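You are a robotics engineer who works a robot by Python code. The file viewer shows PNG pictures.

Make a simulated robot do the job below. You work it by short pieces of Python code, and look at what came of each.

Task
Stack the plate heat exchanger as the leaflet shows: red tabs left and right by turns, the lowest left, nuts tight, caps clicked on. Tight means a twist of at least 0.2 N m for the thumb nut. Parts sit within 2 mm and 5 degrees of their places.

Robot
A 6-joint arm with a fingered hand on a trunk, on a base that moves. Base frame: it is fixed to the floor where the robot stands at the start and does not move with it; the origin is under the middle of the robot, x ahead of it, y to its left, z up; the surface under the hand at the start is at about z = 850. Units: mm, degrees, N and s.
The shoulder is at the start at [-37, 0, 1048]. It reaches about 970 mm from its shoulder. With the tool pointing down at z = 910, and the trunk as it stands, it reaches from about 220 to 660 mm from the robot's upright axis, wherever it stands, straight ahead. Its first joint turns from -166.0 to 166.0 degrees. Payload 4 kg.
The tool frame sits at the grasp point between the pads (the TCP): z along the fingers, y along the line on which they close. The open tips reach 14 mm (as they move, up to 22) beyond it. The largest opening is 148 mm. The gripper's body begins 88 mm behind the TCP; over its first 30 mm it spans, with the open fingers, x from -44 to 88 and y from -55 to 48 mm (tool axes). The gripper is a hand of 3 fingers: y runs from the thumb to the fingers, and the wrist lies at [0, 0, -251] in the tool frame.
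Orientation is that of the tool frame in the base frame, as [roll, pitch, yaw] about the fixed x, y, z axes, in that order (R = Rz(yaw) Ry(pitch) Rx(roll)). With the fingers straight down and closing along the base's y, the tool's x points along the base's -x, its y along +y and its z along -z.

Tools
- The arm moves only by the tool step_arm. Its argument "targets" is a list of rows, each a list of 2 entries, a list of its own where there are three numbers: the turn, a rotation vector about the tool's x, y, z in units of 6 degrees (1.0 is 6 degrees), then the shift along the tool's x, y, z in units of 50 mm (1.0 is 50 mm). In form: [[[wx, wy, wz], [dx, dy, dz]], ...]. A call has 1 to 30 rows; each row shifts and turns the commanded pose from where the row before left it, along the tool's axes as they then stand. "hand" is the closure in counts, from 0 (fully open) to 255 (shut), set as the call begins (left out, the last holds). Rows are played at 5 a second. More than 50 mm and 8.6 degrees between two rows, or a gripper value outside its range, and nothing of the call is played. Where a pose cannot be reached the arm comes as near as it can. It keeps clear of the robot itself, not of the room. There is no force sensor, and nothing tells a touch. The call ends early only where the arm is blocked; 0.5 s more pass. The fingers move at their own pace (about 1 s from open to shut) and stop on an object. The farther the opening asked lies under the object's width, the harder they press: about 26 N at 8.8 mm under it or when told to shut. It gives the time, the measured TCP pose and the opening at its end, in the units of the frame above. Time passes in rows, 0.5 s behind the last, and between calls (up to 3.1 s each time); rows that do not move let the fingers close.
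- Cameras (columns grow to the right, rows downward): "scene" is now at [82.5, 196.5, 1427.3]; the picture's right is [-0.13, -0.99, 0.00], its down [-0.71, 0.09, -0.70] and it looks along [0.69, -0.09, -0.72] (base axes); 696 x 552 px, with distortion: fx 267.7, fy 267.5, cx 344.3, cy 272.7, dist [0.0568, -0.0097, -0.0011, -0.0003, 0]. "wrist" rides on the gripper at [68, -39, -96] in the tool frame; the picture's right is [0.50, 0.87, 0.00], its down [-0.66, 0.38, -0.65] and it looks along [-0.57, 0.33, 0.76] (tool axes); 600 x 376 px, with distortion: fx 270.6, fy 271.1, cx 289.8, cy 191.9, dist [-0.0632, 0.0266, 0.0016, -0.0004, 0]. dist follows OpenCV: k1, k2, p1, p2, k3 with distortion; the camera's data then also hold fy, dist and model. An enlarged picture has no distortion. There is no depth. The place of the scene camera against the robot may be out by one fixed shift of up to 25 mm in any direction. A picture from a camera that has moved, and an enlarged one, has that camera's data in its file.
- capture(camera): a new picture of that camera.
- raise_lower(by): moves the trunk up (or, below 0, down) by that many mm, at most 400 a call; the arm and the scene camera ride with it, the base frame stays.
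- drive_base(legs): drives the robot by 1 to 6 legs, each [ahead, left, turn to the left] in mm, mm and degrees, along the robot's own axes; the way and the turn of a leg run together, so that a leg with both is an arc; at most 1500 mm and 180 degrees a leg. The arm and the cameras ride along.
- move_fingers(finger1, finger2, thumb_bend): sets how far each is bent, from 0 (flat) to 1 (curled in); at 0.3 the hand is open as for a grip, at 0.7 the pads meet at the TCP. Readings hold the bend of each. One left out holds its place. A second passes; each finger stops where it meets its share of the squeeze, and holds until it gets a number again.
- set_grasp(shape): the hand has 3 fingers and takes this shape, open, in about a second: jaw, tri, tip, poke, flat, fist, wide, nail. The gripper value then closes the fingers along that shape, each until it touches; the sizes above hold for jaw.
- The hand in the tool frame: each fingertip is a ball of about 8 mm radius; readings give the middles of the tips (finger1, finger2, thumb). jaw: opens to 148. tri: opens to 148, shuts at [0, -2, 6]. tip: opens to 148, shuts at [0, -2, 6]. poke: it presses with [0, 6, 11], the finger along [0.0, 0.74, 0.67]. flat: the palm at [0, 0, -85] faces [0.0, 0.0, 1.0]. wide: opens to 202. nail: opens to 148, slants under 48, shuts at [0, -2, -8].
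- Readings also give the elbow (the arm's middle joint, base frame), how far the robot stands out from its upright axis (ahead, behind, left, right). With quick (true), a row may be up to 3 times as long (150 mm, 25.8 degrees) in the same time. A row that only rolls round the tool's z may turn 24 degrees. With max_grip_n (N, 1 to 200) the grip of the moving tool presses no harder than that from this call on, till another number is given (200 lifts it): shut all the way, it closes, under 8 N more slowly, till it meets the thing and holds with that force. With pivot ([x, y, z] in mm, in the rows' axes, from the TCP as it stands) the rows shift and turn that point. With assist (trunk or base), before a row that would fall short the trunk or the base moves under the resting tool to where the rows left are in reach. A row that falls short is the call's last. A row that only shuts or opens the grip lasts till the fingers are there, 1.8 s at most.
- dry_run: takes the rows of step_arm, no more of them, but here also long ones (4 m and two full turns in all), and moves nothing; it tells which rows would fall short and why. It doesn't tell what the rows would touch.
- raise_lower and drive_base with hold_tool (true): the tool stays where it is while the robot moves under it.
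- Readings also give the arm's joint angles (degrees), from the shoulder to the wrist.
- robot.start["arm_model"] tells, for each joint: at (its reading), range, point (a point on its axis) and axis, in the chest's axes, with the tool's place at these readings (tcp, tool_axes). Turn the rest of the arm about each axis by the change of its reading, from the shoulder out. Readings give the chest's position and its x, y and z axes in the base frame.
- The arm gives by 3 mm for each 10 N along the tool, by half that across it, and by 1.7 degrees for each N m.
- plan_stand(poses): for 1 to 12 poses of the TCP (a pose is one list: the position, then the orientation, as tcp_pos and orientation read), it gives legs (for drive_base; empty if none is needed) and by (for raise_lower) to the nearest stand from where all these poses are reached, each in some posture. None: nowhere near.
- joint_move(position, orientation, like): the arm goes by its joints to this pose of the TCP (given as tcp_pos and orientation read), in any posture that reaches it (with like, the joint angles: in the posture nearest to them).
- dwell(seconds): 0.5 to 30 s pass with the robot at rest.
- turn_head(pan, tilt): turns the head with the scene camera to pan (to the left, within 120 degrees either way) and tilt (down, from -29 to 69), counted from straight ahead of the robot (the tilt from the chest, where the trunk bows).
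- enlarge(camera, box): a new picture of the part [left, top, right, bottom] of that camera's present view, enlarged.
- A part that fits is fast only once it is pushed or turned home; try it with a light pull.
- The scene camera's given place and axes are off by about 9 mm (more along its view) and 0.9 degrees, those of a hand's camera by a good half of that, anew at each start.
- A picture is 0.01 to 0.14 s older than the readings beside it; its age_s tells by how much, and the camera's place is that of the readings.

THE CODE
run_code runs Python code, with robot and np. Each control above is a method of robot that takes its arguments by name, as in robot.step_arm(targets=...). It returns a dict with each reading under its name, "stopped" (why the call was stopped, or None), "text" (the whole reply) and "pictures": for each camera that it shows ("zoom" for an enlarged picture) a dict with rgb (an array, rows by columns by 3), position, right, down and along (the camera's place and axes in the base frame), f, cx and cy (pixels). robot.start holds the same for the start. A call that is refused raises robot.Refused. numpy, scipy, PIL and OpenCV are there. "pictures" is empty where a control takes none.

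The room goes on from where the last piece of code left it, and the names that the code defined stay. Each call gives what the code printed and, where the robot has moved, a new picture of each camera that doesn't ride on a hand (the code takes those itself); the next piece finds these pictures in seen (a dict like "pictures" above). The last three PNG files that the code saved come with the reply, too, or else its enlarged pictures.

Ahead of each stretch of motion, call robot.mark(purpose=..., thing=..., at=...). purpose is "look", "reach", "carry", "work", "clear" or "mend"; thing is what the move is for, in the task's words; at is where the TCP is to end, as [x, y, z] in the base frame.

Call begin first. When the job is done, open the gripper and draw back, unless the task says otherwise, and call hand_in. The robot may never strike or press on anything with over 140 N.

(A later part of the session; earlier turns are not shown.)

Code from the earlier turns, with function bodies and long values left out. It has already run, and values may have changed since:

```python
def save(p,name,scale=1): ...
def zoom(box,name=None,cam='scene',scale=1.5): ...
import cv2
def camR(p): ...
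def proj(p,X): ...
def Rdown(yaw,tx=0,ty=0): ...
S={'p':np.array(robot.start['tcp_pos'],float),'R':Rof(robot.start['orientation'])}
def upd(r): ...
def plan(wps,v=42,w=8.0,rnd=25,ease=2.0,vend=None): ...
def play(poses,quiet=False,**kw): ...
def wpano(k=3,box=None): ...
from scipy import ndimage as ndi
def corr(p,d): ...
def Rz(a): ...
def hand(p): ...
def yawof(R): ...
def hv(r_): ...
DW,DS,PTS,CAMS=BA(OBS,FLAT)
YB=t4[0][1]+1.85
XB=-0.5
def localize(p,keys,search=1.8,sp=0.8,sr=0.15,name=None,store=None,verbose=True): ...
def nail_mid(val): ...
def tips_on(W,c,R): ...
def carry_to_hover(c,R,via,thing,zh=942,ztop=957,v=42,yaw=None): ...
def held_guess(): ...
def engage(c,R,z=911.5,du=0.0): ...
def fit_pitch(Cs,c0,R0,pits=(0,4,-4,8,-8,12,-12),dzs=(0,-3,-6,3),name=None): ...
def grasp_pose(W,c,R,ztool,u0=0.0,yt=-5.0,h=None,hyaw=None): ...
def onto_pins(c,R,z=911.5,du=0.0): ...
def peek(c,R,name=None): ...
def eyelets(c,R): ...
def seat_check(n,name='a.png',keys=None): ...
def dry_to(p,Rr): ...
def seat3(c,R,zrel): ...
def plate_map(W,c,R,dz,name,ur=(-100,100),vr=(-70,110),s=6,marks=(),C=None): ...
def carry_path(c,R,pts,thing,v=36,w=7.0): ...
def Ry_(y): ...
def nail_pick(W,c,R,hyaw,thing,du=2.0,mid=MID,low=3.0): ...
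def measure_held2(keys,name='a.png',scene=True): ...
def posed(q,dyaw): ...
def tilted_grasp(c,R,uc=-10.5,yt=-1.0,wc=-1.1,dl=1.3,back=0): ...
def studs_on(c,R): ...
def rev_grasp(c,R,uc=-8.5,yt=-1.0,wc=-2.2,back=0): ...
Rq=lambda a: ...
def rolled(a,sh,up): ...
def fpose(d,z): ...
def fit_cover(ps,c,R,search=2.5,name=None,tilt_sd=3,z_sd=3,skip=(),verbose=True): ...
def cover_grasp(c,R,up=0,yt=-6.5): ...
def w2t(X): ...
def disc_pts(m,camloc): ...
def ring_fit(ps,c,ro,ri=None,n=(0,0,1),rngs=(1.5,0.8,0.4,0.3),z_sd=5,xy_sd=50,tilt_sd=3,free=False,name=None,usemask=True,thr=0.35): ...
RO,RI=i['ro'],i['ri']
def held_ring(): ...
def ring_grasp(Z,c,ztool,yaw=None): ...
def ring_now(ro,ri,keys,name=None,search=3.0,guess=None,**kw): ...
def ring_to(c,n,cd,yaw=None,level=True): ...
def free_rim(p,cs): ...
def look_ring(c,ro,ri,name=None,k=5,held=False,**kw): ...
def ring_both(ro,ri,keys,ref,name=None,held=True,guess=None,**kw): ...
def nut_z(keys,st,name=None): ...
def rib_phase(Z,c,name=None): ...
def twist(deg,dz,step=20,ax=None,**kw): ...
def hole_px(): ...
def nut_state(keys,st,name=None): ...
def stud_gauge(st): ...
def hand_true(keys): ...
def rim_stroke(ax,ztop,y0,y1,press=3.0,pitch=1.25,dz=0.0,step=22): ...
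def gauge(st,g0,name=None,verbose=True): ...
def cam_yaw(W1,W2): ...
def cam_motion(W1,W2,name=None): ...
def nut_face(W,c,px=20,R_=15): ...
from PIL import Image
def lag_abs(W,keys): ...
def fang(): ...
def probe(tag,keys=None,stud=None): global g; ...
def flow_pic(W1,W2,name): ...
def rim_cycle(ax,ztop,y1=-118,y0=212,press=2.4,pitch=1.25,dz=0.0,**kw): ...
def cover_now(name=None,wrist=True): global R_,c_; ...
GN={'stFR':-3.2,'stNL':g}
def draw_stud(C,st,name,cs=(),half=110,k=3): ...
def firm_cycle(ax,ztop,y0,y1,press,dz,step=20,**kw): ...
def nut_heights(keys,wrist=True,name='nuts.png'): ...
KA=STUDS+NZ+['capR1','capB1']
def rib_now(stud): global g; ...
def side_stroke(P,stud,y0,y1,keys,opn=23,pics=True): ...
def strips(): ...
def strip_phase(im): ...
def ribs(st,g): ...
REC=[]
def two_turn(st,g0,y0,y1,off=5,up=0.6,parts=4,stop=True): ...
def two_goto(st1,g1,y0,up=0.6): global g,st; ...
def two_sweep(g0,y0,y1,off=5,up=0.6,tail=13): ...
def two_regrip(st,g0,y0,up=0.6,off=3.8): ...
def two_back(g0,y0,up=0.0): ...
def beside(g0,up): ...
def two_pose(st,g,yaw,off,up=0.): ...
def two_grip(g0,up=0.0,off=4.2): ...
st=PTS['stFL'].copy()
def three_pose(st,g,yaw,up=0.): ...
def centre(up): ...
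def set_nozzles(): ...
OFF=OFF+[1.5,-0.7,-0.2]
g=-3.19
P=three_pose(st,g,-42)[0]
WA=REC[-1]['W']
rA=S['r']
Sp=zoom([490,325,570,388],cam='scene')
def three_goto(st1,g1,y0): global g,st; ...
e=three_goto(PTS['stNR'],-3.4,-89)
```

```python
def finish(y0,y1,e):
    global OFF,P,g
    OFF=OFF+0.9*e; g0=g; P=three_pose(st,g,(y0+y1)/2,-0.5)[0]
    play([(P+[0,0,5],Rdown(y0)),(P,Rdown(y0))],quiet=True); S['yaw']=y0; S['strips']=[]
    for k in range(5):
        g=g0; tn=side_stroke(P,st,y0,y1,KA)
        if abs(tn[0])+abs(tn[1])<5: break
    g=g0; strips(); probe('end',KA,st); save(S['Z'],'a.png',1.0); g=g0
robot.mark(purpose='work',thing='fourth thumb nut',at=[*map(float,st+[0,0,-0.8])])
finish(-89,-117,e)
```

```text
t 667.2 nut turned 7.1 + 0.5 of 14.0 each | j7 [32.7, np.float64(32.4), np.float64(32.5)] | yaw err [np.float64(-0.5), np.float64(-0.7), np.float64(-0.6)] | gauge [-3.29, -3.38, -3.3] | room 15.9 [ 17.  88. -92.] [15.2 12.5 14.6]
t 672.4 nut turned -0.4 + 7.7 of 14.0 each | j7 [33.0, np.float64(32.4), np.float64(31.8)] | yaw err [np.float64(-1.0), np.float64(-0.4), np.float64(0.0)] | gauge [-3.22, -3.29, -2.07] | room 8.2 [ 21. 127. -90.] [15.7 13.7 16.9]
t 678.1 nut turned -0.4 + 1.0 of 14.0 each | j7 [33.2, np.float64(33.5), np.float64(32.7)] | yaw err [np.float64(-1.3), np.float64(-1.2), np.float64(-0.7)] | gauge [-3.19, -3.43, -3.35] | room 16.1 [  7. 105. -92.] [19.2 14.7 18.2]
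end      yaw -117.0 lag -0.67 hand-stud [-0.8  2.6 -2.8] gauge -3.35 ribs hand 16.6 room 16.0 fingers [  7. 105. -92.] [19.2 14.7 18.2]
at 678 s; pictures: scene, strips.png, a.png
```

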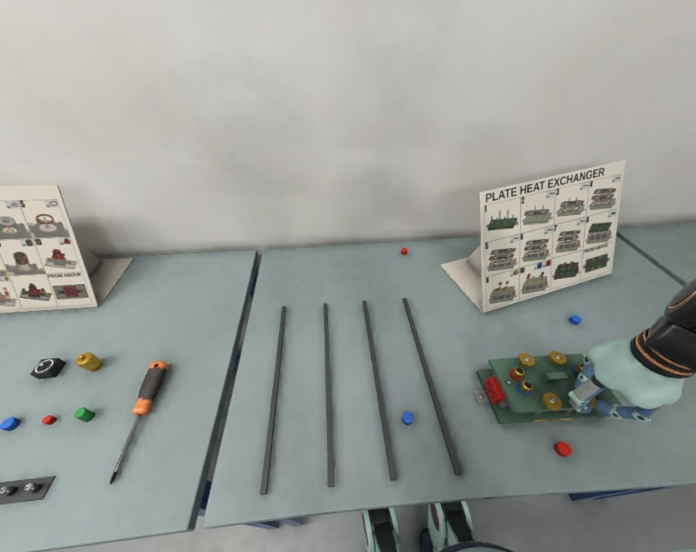

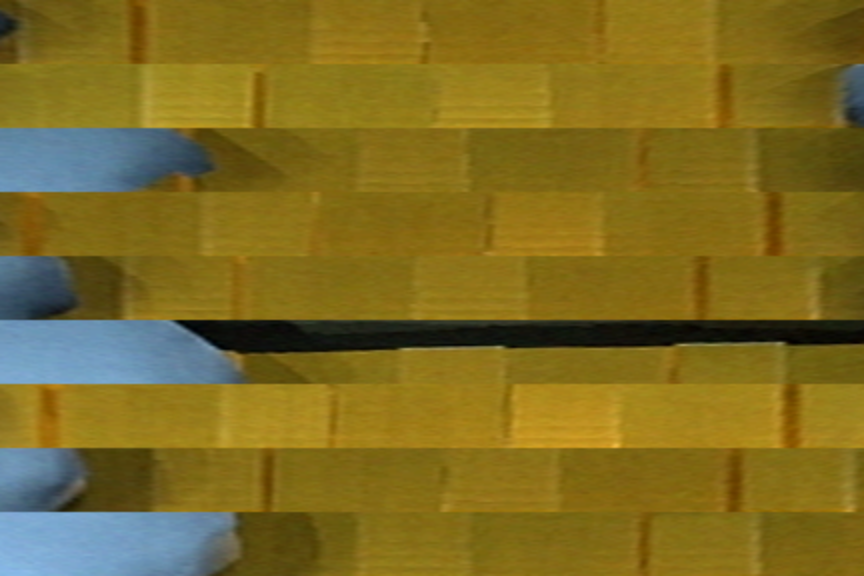

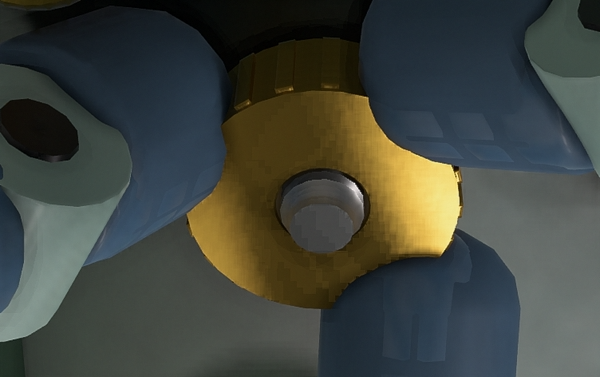

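```python
def thumb_pose(st,g,yaw,off,up=0.):
    b=np.radians(yaw+90); R=Rdown(yaw); return st+[-off*np.cos(b),-off*np.sin(b),g+2.7+up]-R@[XB,YB,0]-OFF,R
def tprobe(tag,off,g0,up=0.):
    global g
    g=g0; gauge(st,g0,verbose=False); W=wpano(3); C0=corr(W,DW); C=localize(C0,KA,search=3.5,sp=1.5,sr=0.5,verbose=False); hp,hR=hand(W); D=camR(C)@camR(C0).T
    p=C['position']+D@(hp+hR@[XB,YB,0]-C0['position']); y=S['yaw']; b=np.radians(y+90); u=np.array([np.cos(b),np.sin(b),0]); v=np.array([-u[1],u[0],0])
    e=p-(st-off*u+[0,0,g0+2.7+up]); e2=S['mp']-S['p']-OFF; REC.append(dict(tag=tag,W=W,Z=S['Z'],strip=S['rib'][2],p=p))
    print('%-6s yaw %.0f give out %.1f lag %.1f up %.1f (read %.1f %.1f %.1f) twist cam %.2f read %.1f room %.1f thumb %s'%(tag,y,e@u,e@v,e[2],e2@u,e2@v,e2[2],(yawof(D@hR)-y+180)%360-180,(yawof(S['mR'])-y+180)%360-180,S['rib'][1],S['tips'][2]))
g=-3.35
robot.mark(purpose='work',thing='fourth thumb nut',at=[*map(float,st+[0,0,-0.6])])
upd(robot.move_fingers(finger1=0.59,finger2=0.59,thumb_bend=0.625))
play([thumb_pose(st,g,-103,-1),thumb_pose(st,g,-89,-1)],quick=True,quiet=True); S['yaw']=-89; tprobe('free',-1,-3.35)
play([thumb_pose(st,g,-89,5)],quiet=True); upd(robot.move_fingers(thumb_bend=0.71)); tprobe('shut',5,-3.35)
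play([thumb_pose(st,g,-89,10,-1)],quiet=True); tprobe('push',10,-3.35,-1); save(REC[-1]['W'],'w_now.png',0.7); save(S['Z'],'a.png',1.2)
```

```text
free   yaw -89 give out -1.3 lag 1.7 up -2.2 (read -3.2 2.1 -1.0) twist cam -1.58 read -0.6 room 17.9 thumb [ -0.3 -23.4   4.5]
shut   yaw -89 give out 6.3 lag -1.1 up -0.1 (read 3.4 0.4 -0.1) twist cam -0.81 read -0.8 room 4.2 thumb [  0.4 -13.8   6.8]
push   yaw -89 give out 7.3 lag -1.0 up 2.6 (read 6.0 0.2 2.1) twist cam -0.84 read -0.8 room 2.4 thumb [  0.4 -14.9   9.2]
at 684 s; pictures: scene, w_now.png, a.png
```

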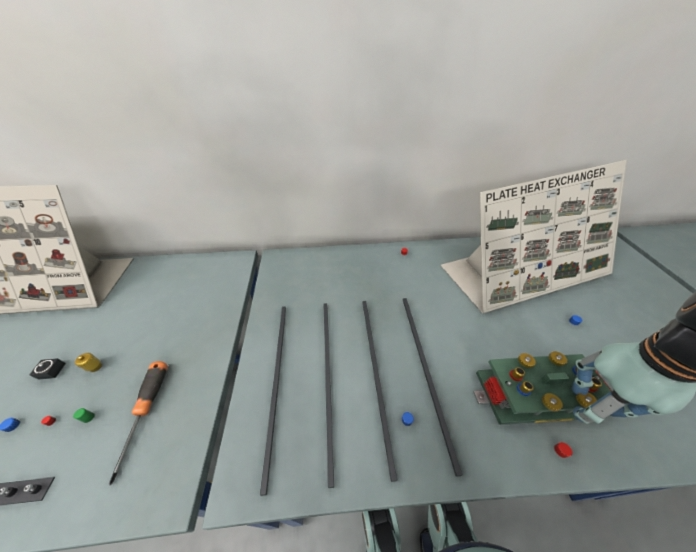

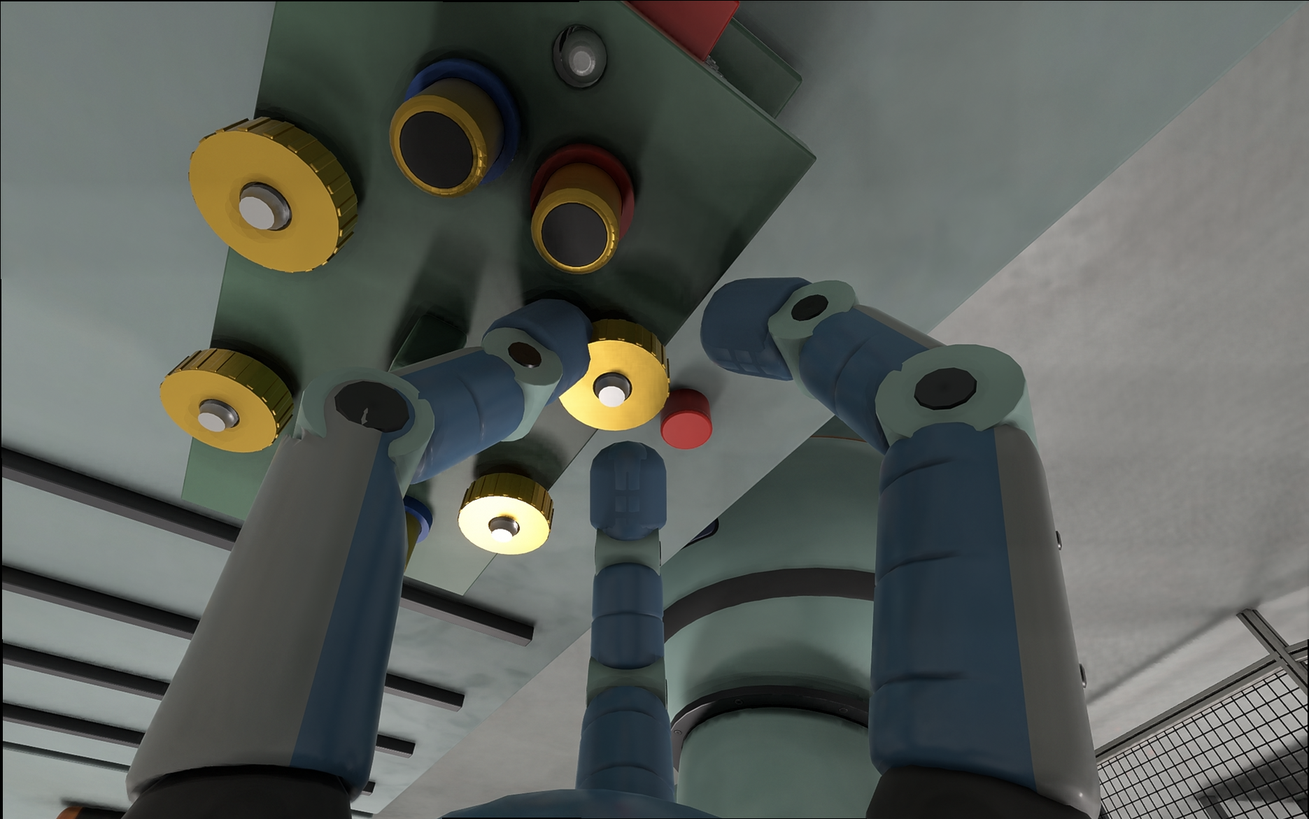

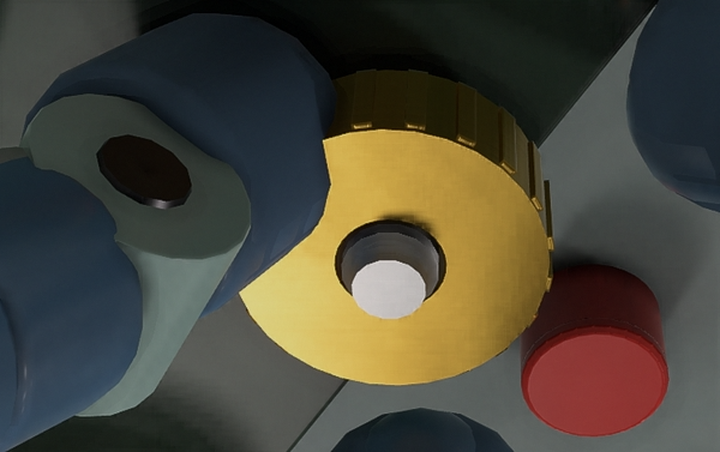

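```python
for y in(-96,-103,-110,-117):
    play([thumb_pose(st,-3.35,y,10,-1.5)],quiet=True); S['yaw']=y; tprobe('turn',10,-3.35,-1.5)
    if S['tips'][2][1]>-10.5: break
save(REC[-1]['W'],'w_now.png',0.7); save(S['Z'],'a.png',1.2)
Image.fromarray(cv2.resize(np.clip(np.vstack([a['strip'] for a in REC[-7:]])*2.5,0,255).astype(np.uint8),None,fx=2,fy=3)).save('strips.png')
```

```text
turn   yaw -96 give out 6.2 lag -0.3 up 2.8 (read 5.5 1.0 1.7) twist cam -0.86 read -0.7 room 16.1 thumb [ -0.2 -17.7   9.2]
turn   yaw -103 give out 6.1 lag 0.7 up 3.1 (read 4.4 2.2 2.6) twist cam -0.10 read -0.7 room 4.5 thumb [  0.5 -18.2   8.4]
turn   yaw -110 give out 6.1 lag 2.4 up 2.8 (read 3.6 4.3 2.0) twist cam -0.58 read -0.3 room 8.3 thumb [  0.5 -18.2   8.4]
turn   yaw -117 give out 4.6 lag 3.2 up 2.7 (read 3.1 4.6 3.3) twist cam -0.42 read -0.4 room 9.1 thumb [ -0.3 -16.8   8.5]
at 694 s; pictures: scene, w_now.png, a.png, strips.png
```

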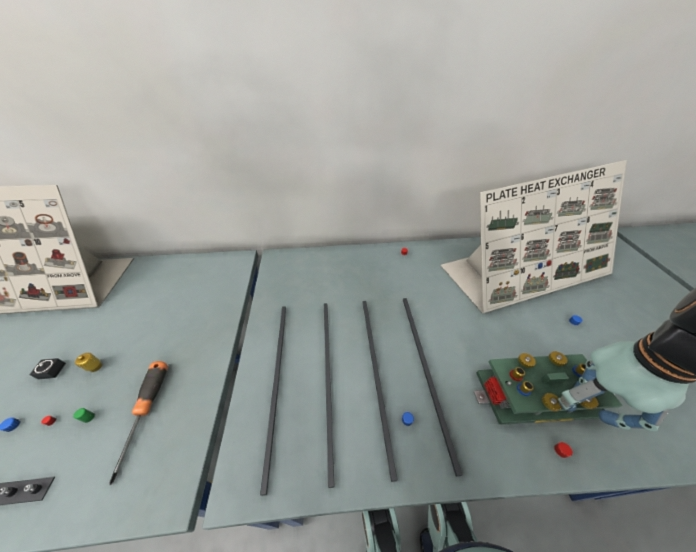

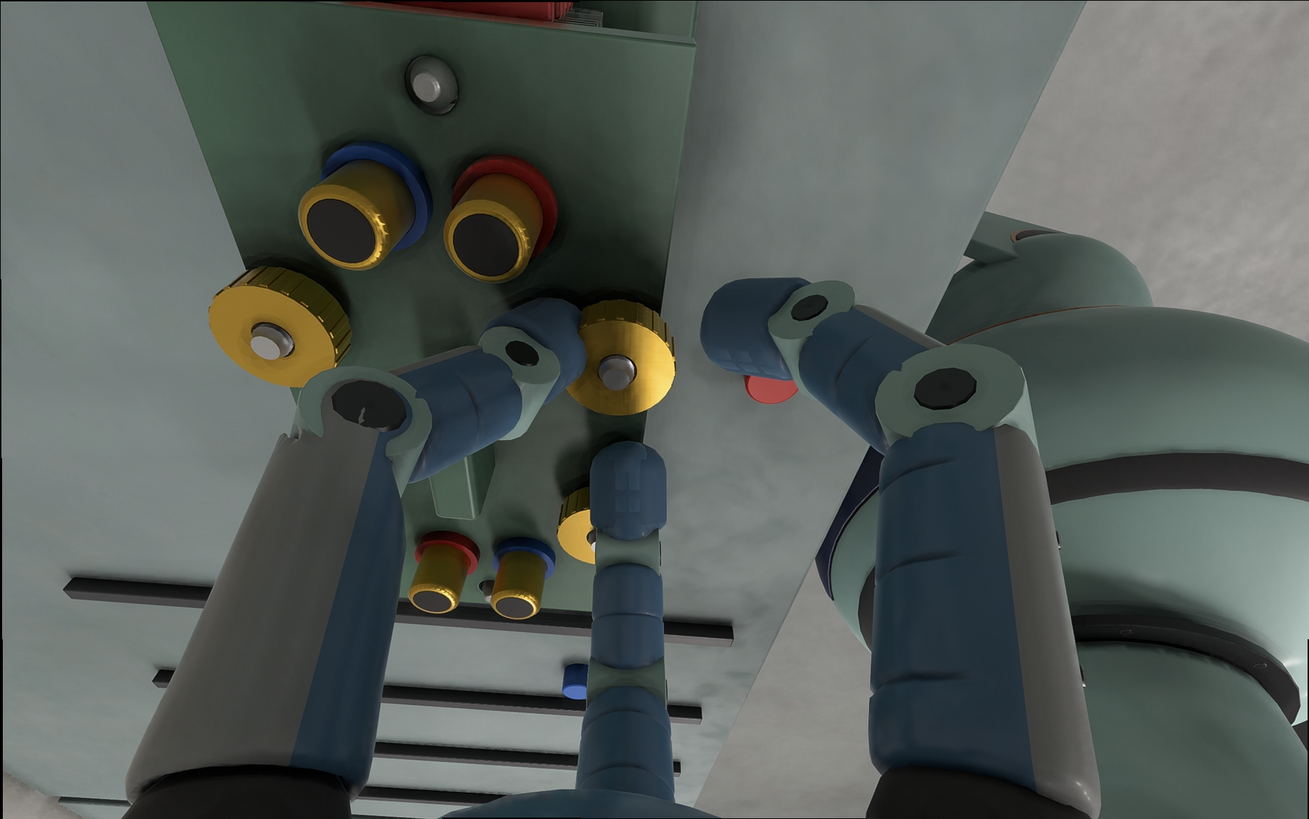

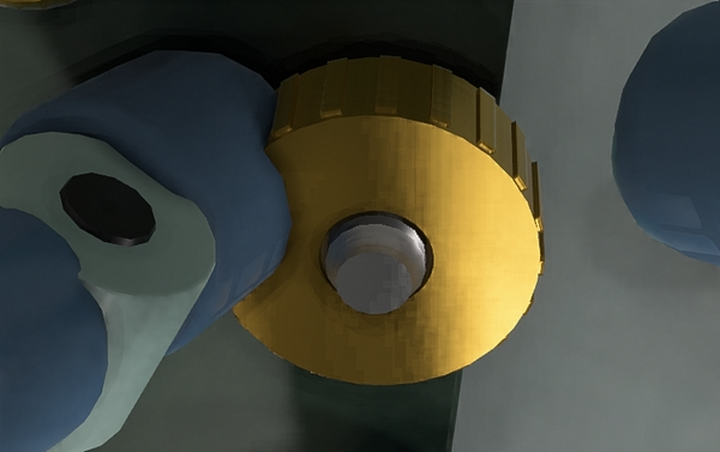

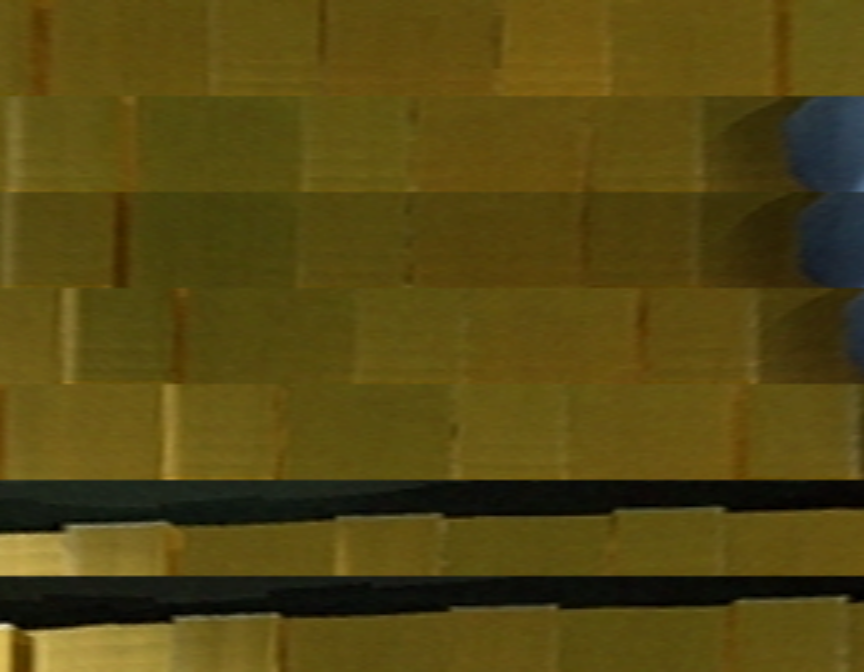

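```python
def rib_room(Z,stud,gz=-3.35,ret=False):
    C=corr(Z,DW); best=None
    for d in([0,0],[2,0],[-2,0],[0,2],[0,-2],[2,2],[-2,2],[2,-2],[-2,-2]):
        a=ring_fit([C],stud+[*d,gz],RO,RI,rngs=(2,1,0.5),z_sd=0.02,tilt_sd=0.05)
        if best is None or a[2]['inl']>best[2]['inl']: best=a
    c,n,i=ring_fit([C],best[0],RO,RI,rngs=(0.4,0.3),z_sd=1.0,tilt_sd=0.05); Z0,c0=S['Z'],S['nutc']; S['Z'],S['nutc']=Z,c
    p,pb,im=ribs(stud,gz); S['Z'],S['nutc']=Z0,c0
    return (p,pb,i['inl'],im)
out=[rib_room(a['Z'],st) for a in REC[-8:]]
for a,o in zip(REC[-8:],out): print(a['tag'],round(yawof(a['W']['cmd'][1])),np.round(o[:3],1))
Image.fromarray(cv2.resize(np.clip(np.vstack([o[3] for o in out])*2.5,0,255).astype(np.uint8),None,fx=2,fy=3)).save('strips.png')
```

```text
end -117 [16.6 16.  71. ]
free -89 [  7.5  17.8 110. ]
shut -89 [13.   4.1 96. ]
push -89 [13.   2.4 98. ]
turn -96 [16.6 16.1 91. ]
turn -103 [12.   4.3 90. ]
turn -110 [12.2 15.9 85. ]
turn -117 [ 1.4 16.2 95. ]
at 694 s; pictures: strips.png
```

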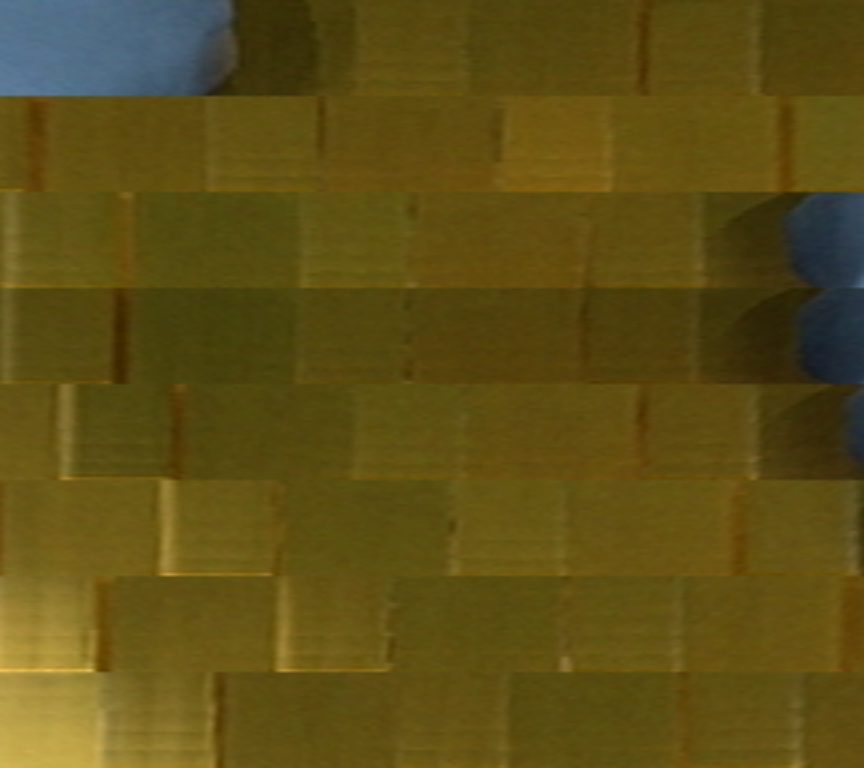

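```python
def tprobe(tag,off,g0,up=0.):
    global g
    g=g0; p0=robot.capture(camera='wrist')['pictures']['wrist']; uv=proj(corr(p0,DW),st+[0,0,g0-2]); w,h=120,376/5
    Z=zoom([uv[0]-w/2,uv[1]-h/2,uv[0]+w/2,uv[1]+h/2],cam='wrist'); S['Z']=Z; o=rib_room(Z,st,g0)
    W=wpano(3); C0=corr(W,DW); C=localize(C0,KA,search=3.5,sp=1.5,sr=0.5,verbose=False); hp,hR=hand(W); D=camR(C)@camR(C0).T
    p=C['position']+D@(hp+hR@[XB,YB,0]-C0['position']); y=S['yaw']; b=np.radians(y+90); u=np.array([np.cos(b),np.sin(b),0]); v=np.array([-u[1],u[0],0])
    e=p-(st-off*u+[0,0,g0+2.7+up]); e2=S['mp']-S['p']-OFF; REC.append(dict(tag=tag,W=W,Z=Z,strip=o[3],p=p))
    print('%-6s yaw %.0f give out %.1f lag %.1f up %.1f (read %.1f %.1f %.1f) twist cam %.2f read %.1f room %.1f thumb %s'%(tag,y,e@u,e@v,e[2],e2@u,e2@v,e2[2],(yawof(D@hR)-y+180)%360-180,(yawof(S['mR'])-y+180)%360-180,o[1],S['tips'][2])); return e
play([thumb_pose(st,-3.35,-124,11,-1.5)],quiet=True); S['yaw']=-124; tprobe('turn',11,-3.35,-1.5)
def thumb_off(g0):
    y=S['yaw']; play([thumb_pose(st,g0,y+2,3,0),thumb_pose(st,g0,y+6,-8,1)],quiet=True); S['yaw']=y+6; tprobe('off',-8,g0,1)
```

```text
turn   yaw -124 give out 4.9 lag 4.4 up 2.8 (read 2.8 5.3 3.5) twist cam -0.01 read -0.3 room 15.6 thumb [ -0.2 -18.2   8.8]
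at 698 s; pictures: scene, 6665_zoom.png, 6666_zoom.png, 6667_zoom.png
```

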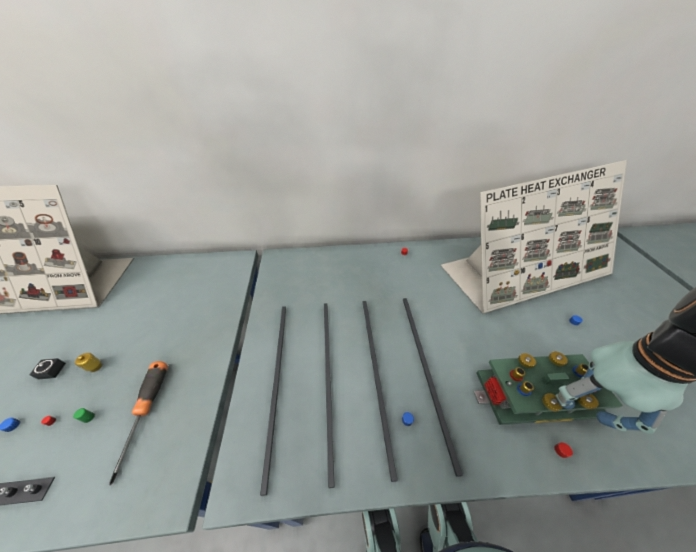

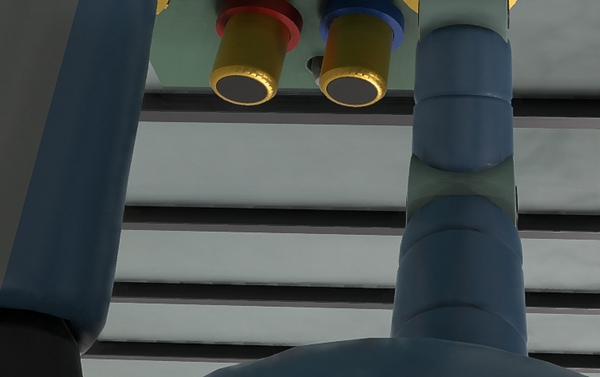

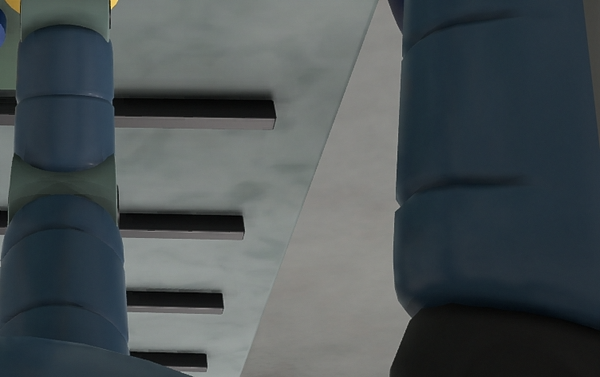

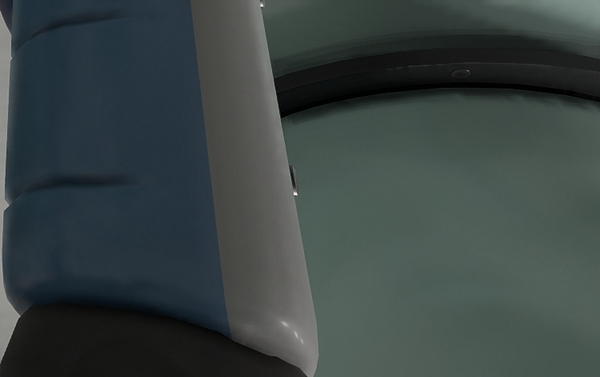

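```python
def thumb_release(g0):
    y=S['yaw']+9; play([thumb_pose(st,g0,y-5,5,-0.5),thumb_pose(st,g0,y,0,0)],quiet=True); S['yaw']=y
    upd(robot.move_fingers(thumb_bend=0.625)); tprobe('free',0,g0)
def thumb_goto(st1,g1,y0):
    global st,g
    a=S['p'].copy(); ya=S['yaw']; b=thumb_pose(st1,g1,y0,0); sg=np.sign(y0-ya)
    ps=plan([(a+[0,0,27],Rdown(ya+sg*4),13),((a+b[0])/2+[0,0,31],Rdown((ya+y0)/2)),(b[0]+[0,0,28],Rdown(y0-sg*2)),(b[0]+[0,0,9],b[1],11)],v=26,w=22,ease=1.5)
    play(ps,quiet=True,quick=True); st=st1.copy(); g=g1; S['yaw']=y0; return tprobe('above',0,g1,9)
thumb_release(-3.35)
robot.mark(purpose='reach',thing='second thumb nut',at=[*map(float,PTS['stNL']+[0,0,-0.6])])
e=thumb_goto(PTS['stNL'],-3.35,-73); print(e); save(REC[-1]['W'],'w_now.png',0.6)
```

```text
free   yaw -115 give out -2.4 lag -1.3 up -0.7 (read -4.2 1.1 -0.8) twist cam -0.93 read -0.8 room 16.3 thumb [  0.6 -23.2   5.9]
above  yaw -73 give out 0.8 lag 1.4 up -0.6 (read -1.6 4.0 -0.8) twist cam -0.87 read -0.8 room 1.7 thumb [  0.6 -23.2   5.9]
[ 0.34  1.53 -0.63]
at 702 s; pictures: scene, w_now.png
```

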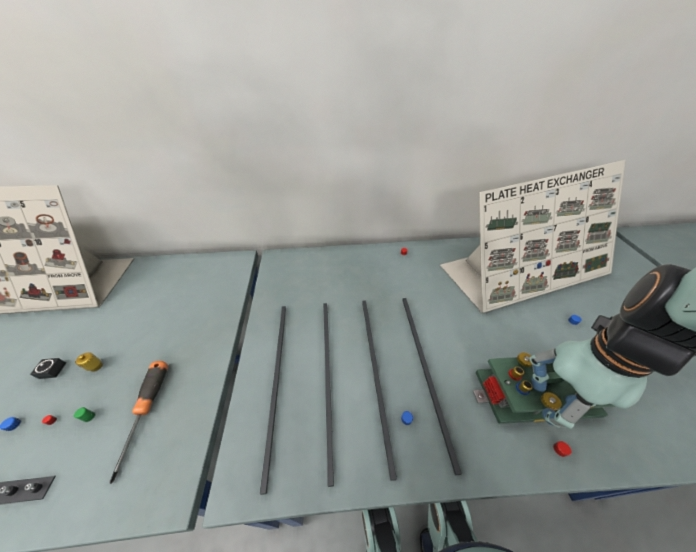

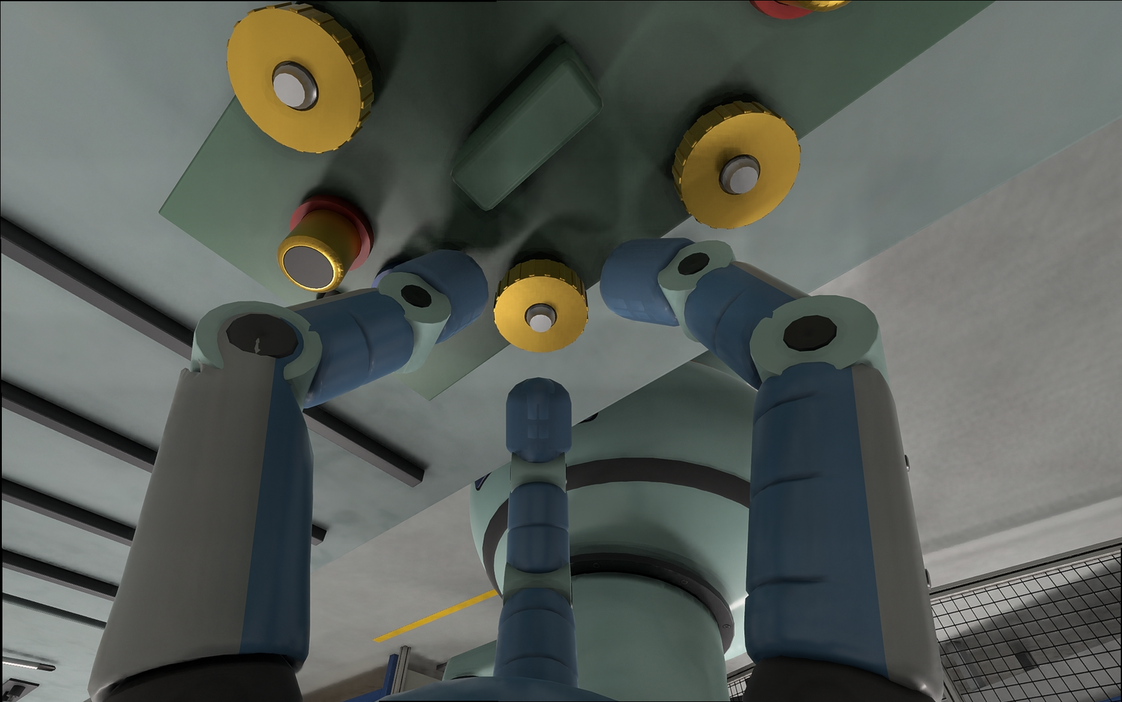

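```python
def thumb_twist(y0,y1,e,g0=-3.35):
    global OFF
    OFF=OFF+0.7*e; n0=len(REC)
    play([thumb_pose(st,g0,y0,0,4),thumb_pose(st,g0,y0,0),thumb_pose(st,g0,y0-1,4)],quiet=True); S['yaw']=y0-1
    upd(robot.move_fingers(thumb_bend=0.71)); tprobe('shut',4,g0)
    ys=np.linspace(y0-1,y1,7)
    for k in range(3):
        play([thumb_pose(st,g0,ys[2*k+1],10,-1.5),thumb_pose(st,g0,ys[2*k+2],10.5,-1.5)],quiet=True); S['yaw']=ys[2*k+2]; tprobe('turn',10.5,g0,-1.5)
        if S['tips'][2][1]>-10.5: break
    save(REC[-1]['W'],'w_now.png',0.6); im=np.vstack([a['strip'] for a in REC[n0-1:]]).astype(float)
    Image.fromarray(cv2.resize(np.clip(im*130/np.median(im[...,0]),0,255).astype(np.uint8),None,fx=2,fy=3)).save('strips.png')
robot.mark(purpose='work',thing='second thumb nut',at=[*map(float,st+[0,0,-0.6])])
thumb_twist(-73,-108,e)
```

```text
shut   yaw -74 give out 5.1 lag -1.1 up 0.3 (read 3.1 0.5 0.1) twist cam -0.80 read -0.7 room 9.5 thumb [ -0.9 -13.1   6.4]
turn   yaw -85 give out 7.8 lag -2.4 up 2.8 (read 5.5 0.4 3.3) twist cam -0.86 read -0.8 room 6.7 thumb [  0.2 -16.4   9.8]
turn   yaw -97 give out 8.4 lag -0.3 up 2.8 (read 6.4 1.6 3.2) twist cam -0.82 read -0.8 room 8.4 thumb [ -0.1 -16.1   8.8]
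turn   yaw -108 give out 8.4 lag 2.7 up 2.6 (read 6.3 3.5 3.4) twist cam -0.52 read -0.5 room 8.9 thumb [  0.2 -14.6   8.8]
at 708 s; pictures: scene, w_now.png, strips.png
```

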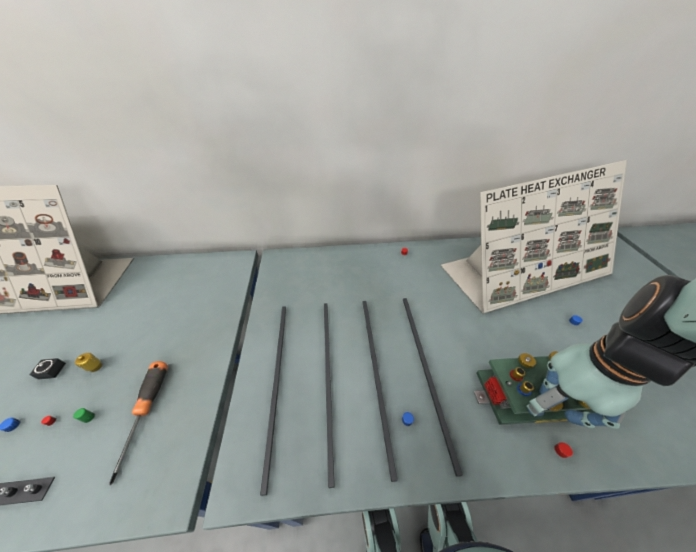

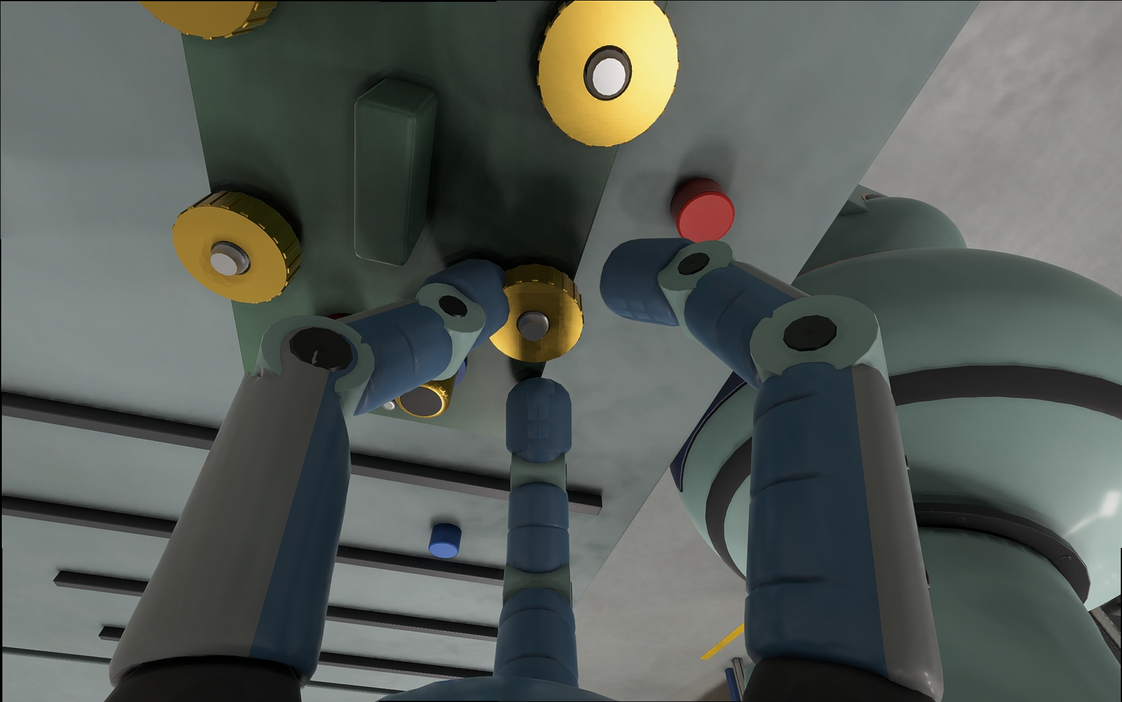

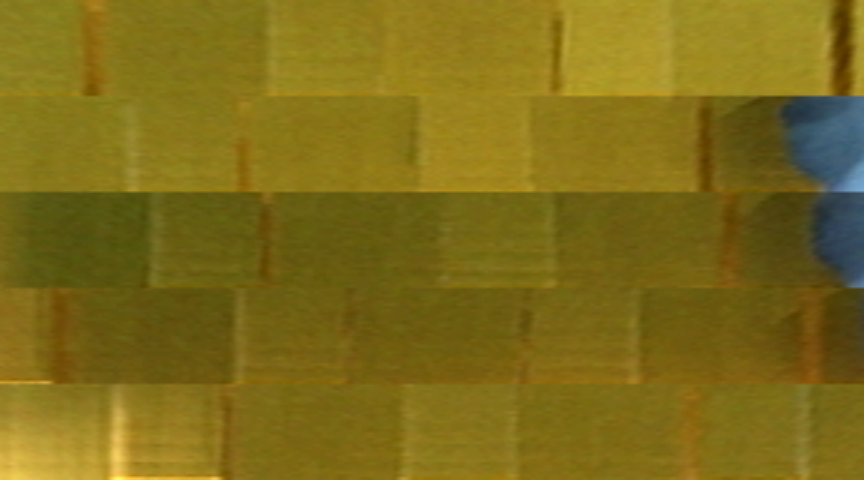

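```python
def edge_profile(Z,stud,r0,gz=-3.35):
    C=corr(Z,DW); best=None
    for d in([0,0],[2,0],[-2,0],[0,2],[0,-2],[2,2],[-2,2],[2,-2],[-2,-2]):
        a=ring_fit([C],stud+[*d,gz],RO,RI,rngs=(2,1,0.5),z_sd=0.02,tilt_sd=0.05)
        if best is None or a[2]['inl']>best[2]['inl']: best=a
    c,n,i=ring_fit([C],best[0],RO,RI,rngs=(0.4,0.3),z_sd=1.0,tilt_sd=0.05)
    th=np.radians(np.arange(0,360,0.25)); rr=r0+np.arange(-0.6,0.6,0.02); T,Rr=np.meshgrid(th,rr)
    uv=proj(C,c+np.stack([Rr*np.cos(T),Rr*np.sin(T),0*T],-1)).astype(np.float32)
    return cv2.remap(Z['rgb'],uv[...,0],uv[...,1],cv2.INTER_CUBIC),c,np.degrees(np.arctan2(*(C['position']-c)[1::-1]))
a=REC[-5]; print(a['tag']); im1,c1,az=edge_profile(a['Z'],st,13); im2,_,_=edge_profile(a['Z'],st,4.5); print(az)
Image.fromarray(np.vstack([cv2.resize(im1,None,fx=1,fy=4),cv2.resize(im2,None,fx=1,fy=4)])).save('a.png')
Image.fromarray(cv2.resize(a['Z']['rgb'][40:340,130:470],None,fx=3,fy=3,interpolation=cv2.INTER_CUBIC)).save('b.png')
```

```text
above
-45.43299429497853
at 708 s; pictures: a.png, b.png
```

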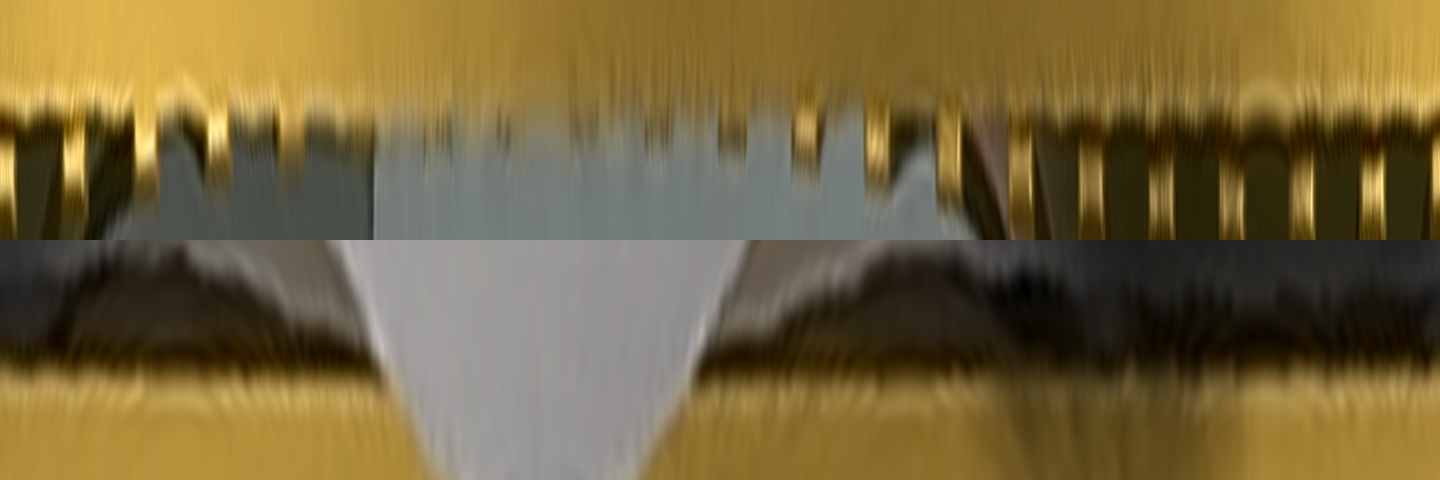

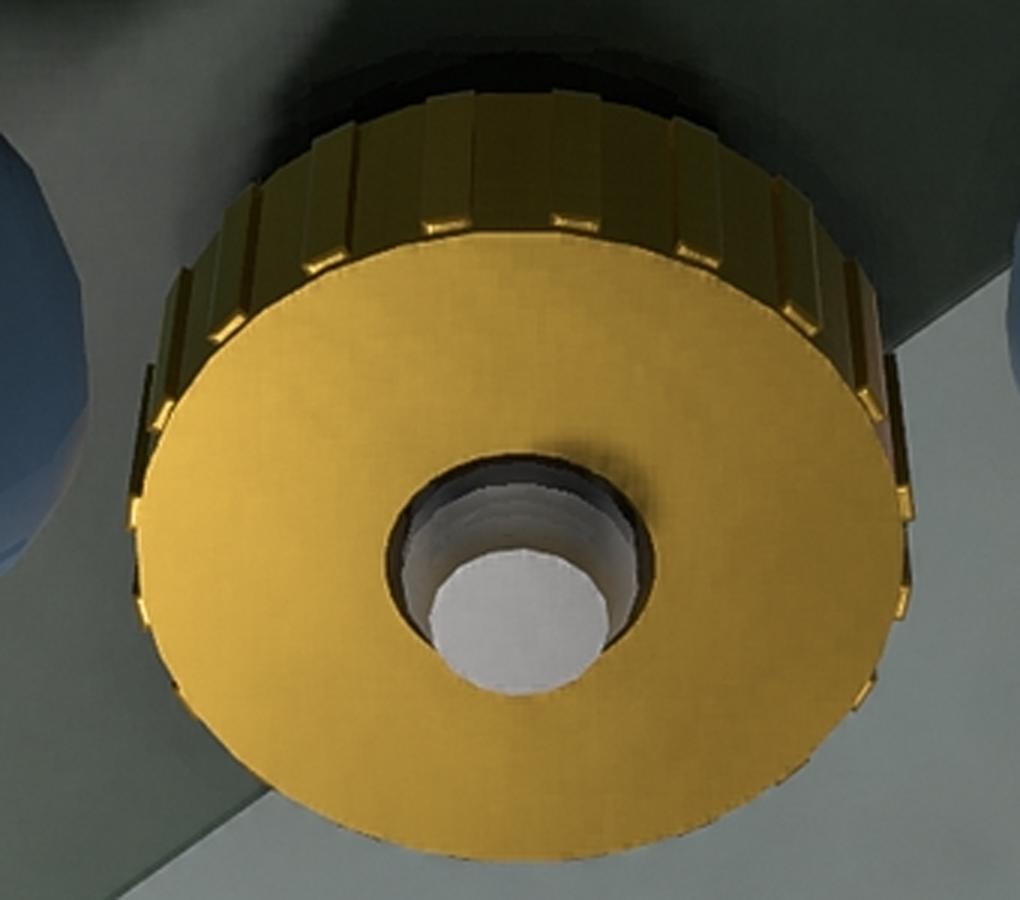

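```python
def facet(Z,stud,Ns=range(16,80),full=False):
    im,c,az=edge_profile(Z,stud,13); f=im.astype(float); th=np.arange(0,360,0.25); rr=np.arange(-0.6,0.6,0.02)
    L=f[...,:2].mean(-1); gr=-ndi.gaussian_filter1d(L,2.5,axis=0,order=1); k=np.argmax(gr[18:42],0)+18; j=np.arange(len(th))
    y0,y1,y2=gr[k-1,j],gr[k,j],gr[k+1,j]; e=rr[k]+0.02*0.5*(y0-y2)/(y0-2*y1+y2-1e-9); w=y1/L[10]
    d=(th-az+180)%360-180; blue=ndi.maximum_filter1d((f[...,2]>0.75*f[...,0]).any(0),9,mode='wrap')
    ok=(np.abs(d)<70)&~blue&(w>0.012)&(k>18)&(k<41)
    x=np.radians(th[ok]); B=np.vander(d[ok]/70,5); out=[]
    if ok.sum()<60: return None
    for N in Ns:
        A=np.c_[B,np.cos(20*x),np.sin(20*x),np.cos(40*x),np.sin(40*x),np.cos(N*x),np.sin(N*x)]; wt=np.ones(len(x))
        for it in range(4):
            s=np.linalg.lstsq(A*wt[:,None],e[ok]*wt,rcond=None)[0]; r=e[ok]-A@s; wt=1/np.sqrt(1+(r/0.02)**2)
        out.append((N,np.hypot(*s[-2:]),np.degrees(np.arctan2(s[-1],s[-2]))/N%(360/N),np.median(np.abs(r))))
    return np.array(out),ok.sum()
for a in REC[-6:-4]:
    o,n_=facet(a['Z'],PTS['stNR'] if a['tag']=='free' else st,Ns=[n for n in range(22,70) if n!=40]); print(a['tag'],n_,o[np.argsort(o[:,3])[:5]].round(3).tolist())
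```

```text
free 553 [[32.0, 0.026, 4.878, 0.008], [33.0, 0.023, 1.844, 0.011], [28.0, 0.01, 12.32, 0.013], [31.0, 0.019, 7.91, 0.013], [29.0, 0.009, 9.178, 0.014]]
above 543 [[32.0, 0.024, 6.285, 0.008], [33.0, 0.02, 4.843, 0.01], [31.0, 0.02, 7.891, 0.011], [28.0, 0.007, 7.439, 0.012], [50.0, 0.002, 2.035, 0.013]]
at 708 s; pictures: none, as the robot has not moved
```

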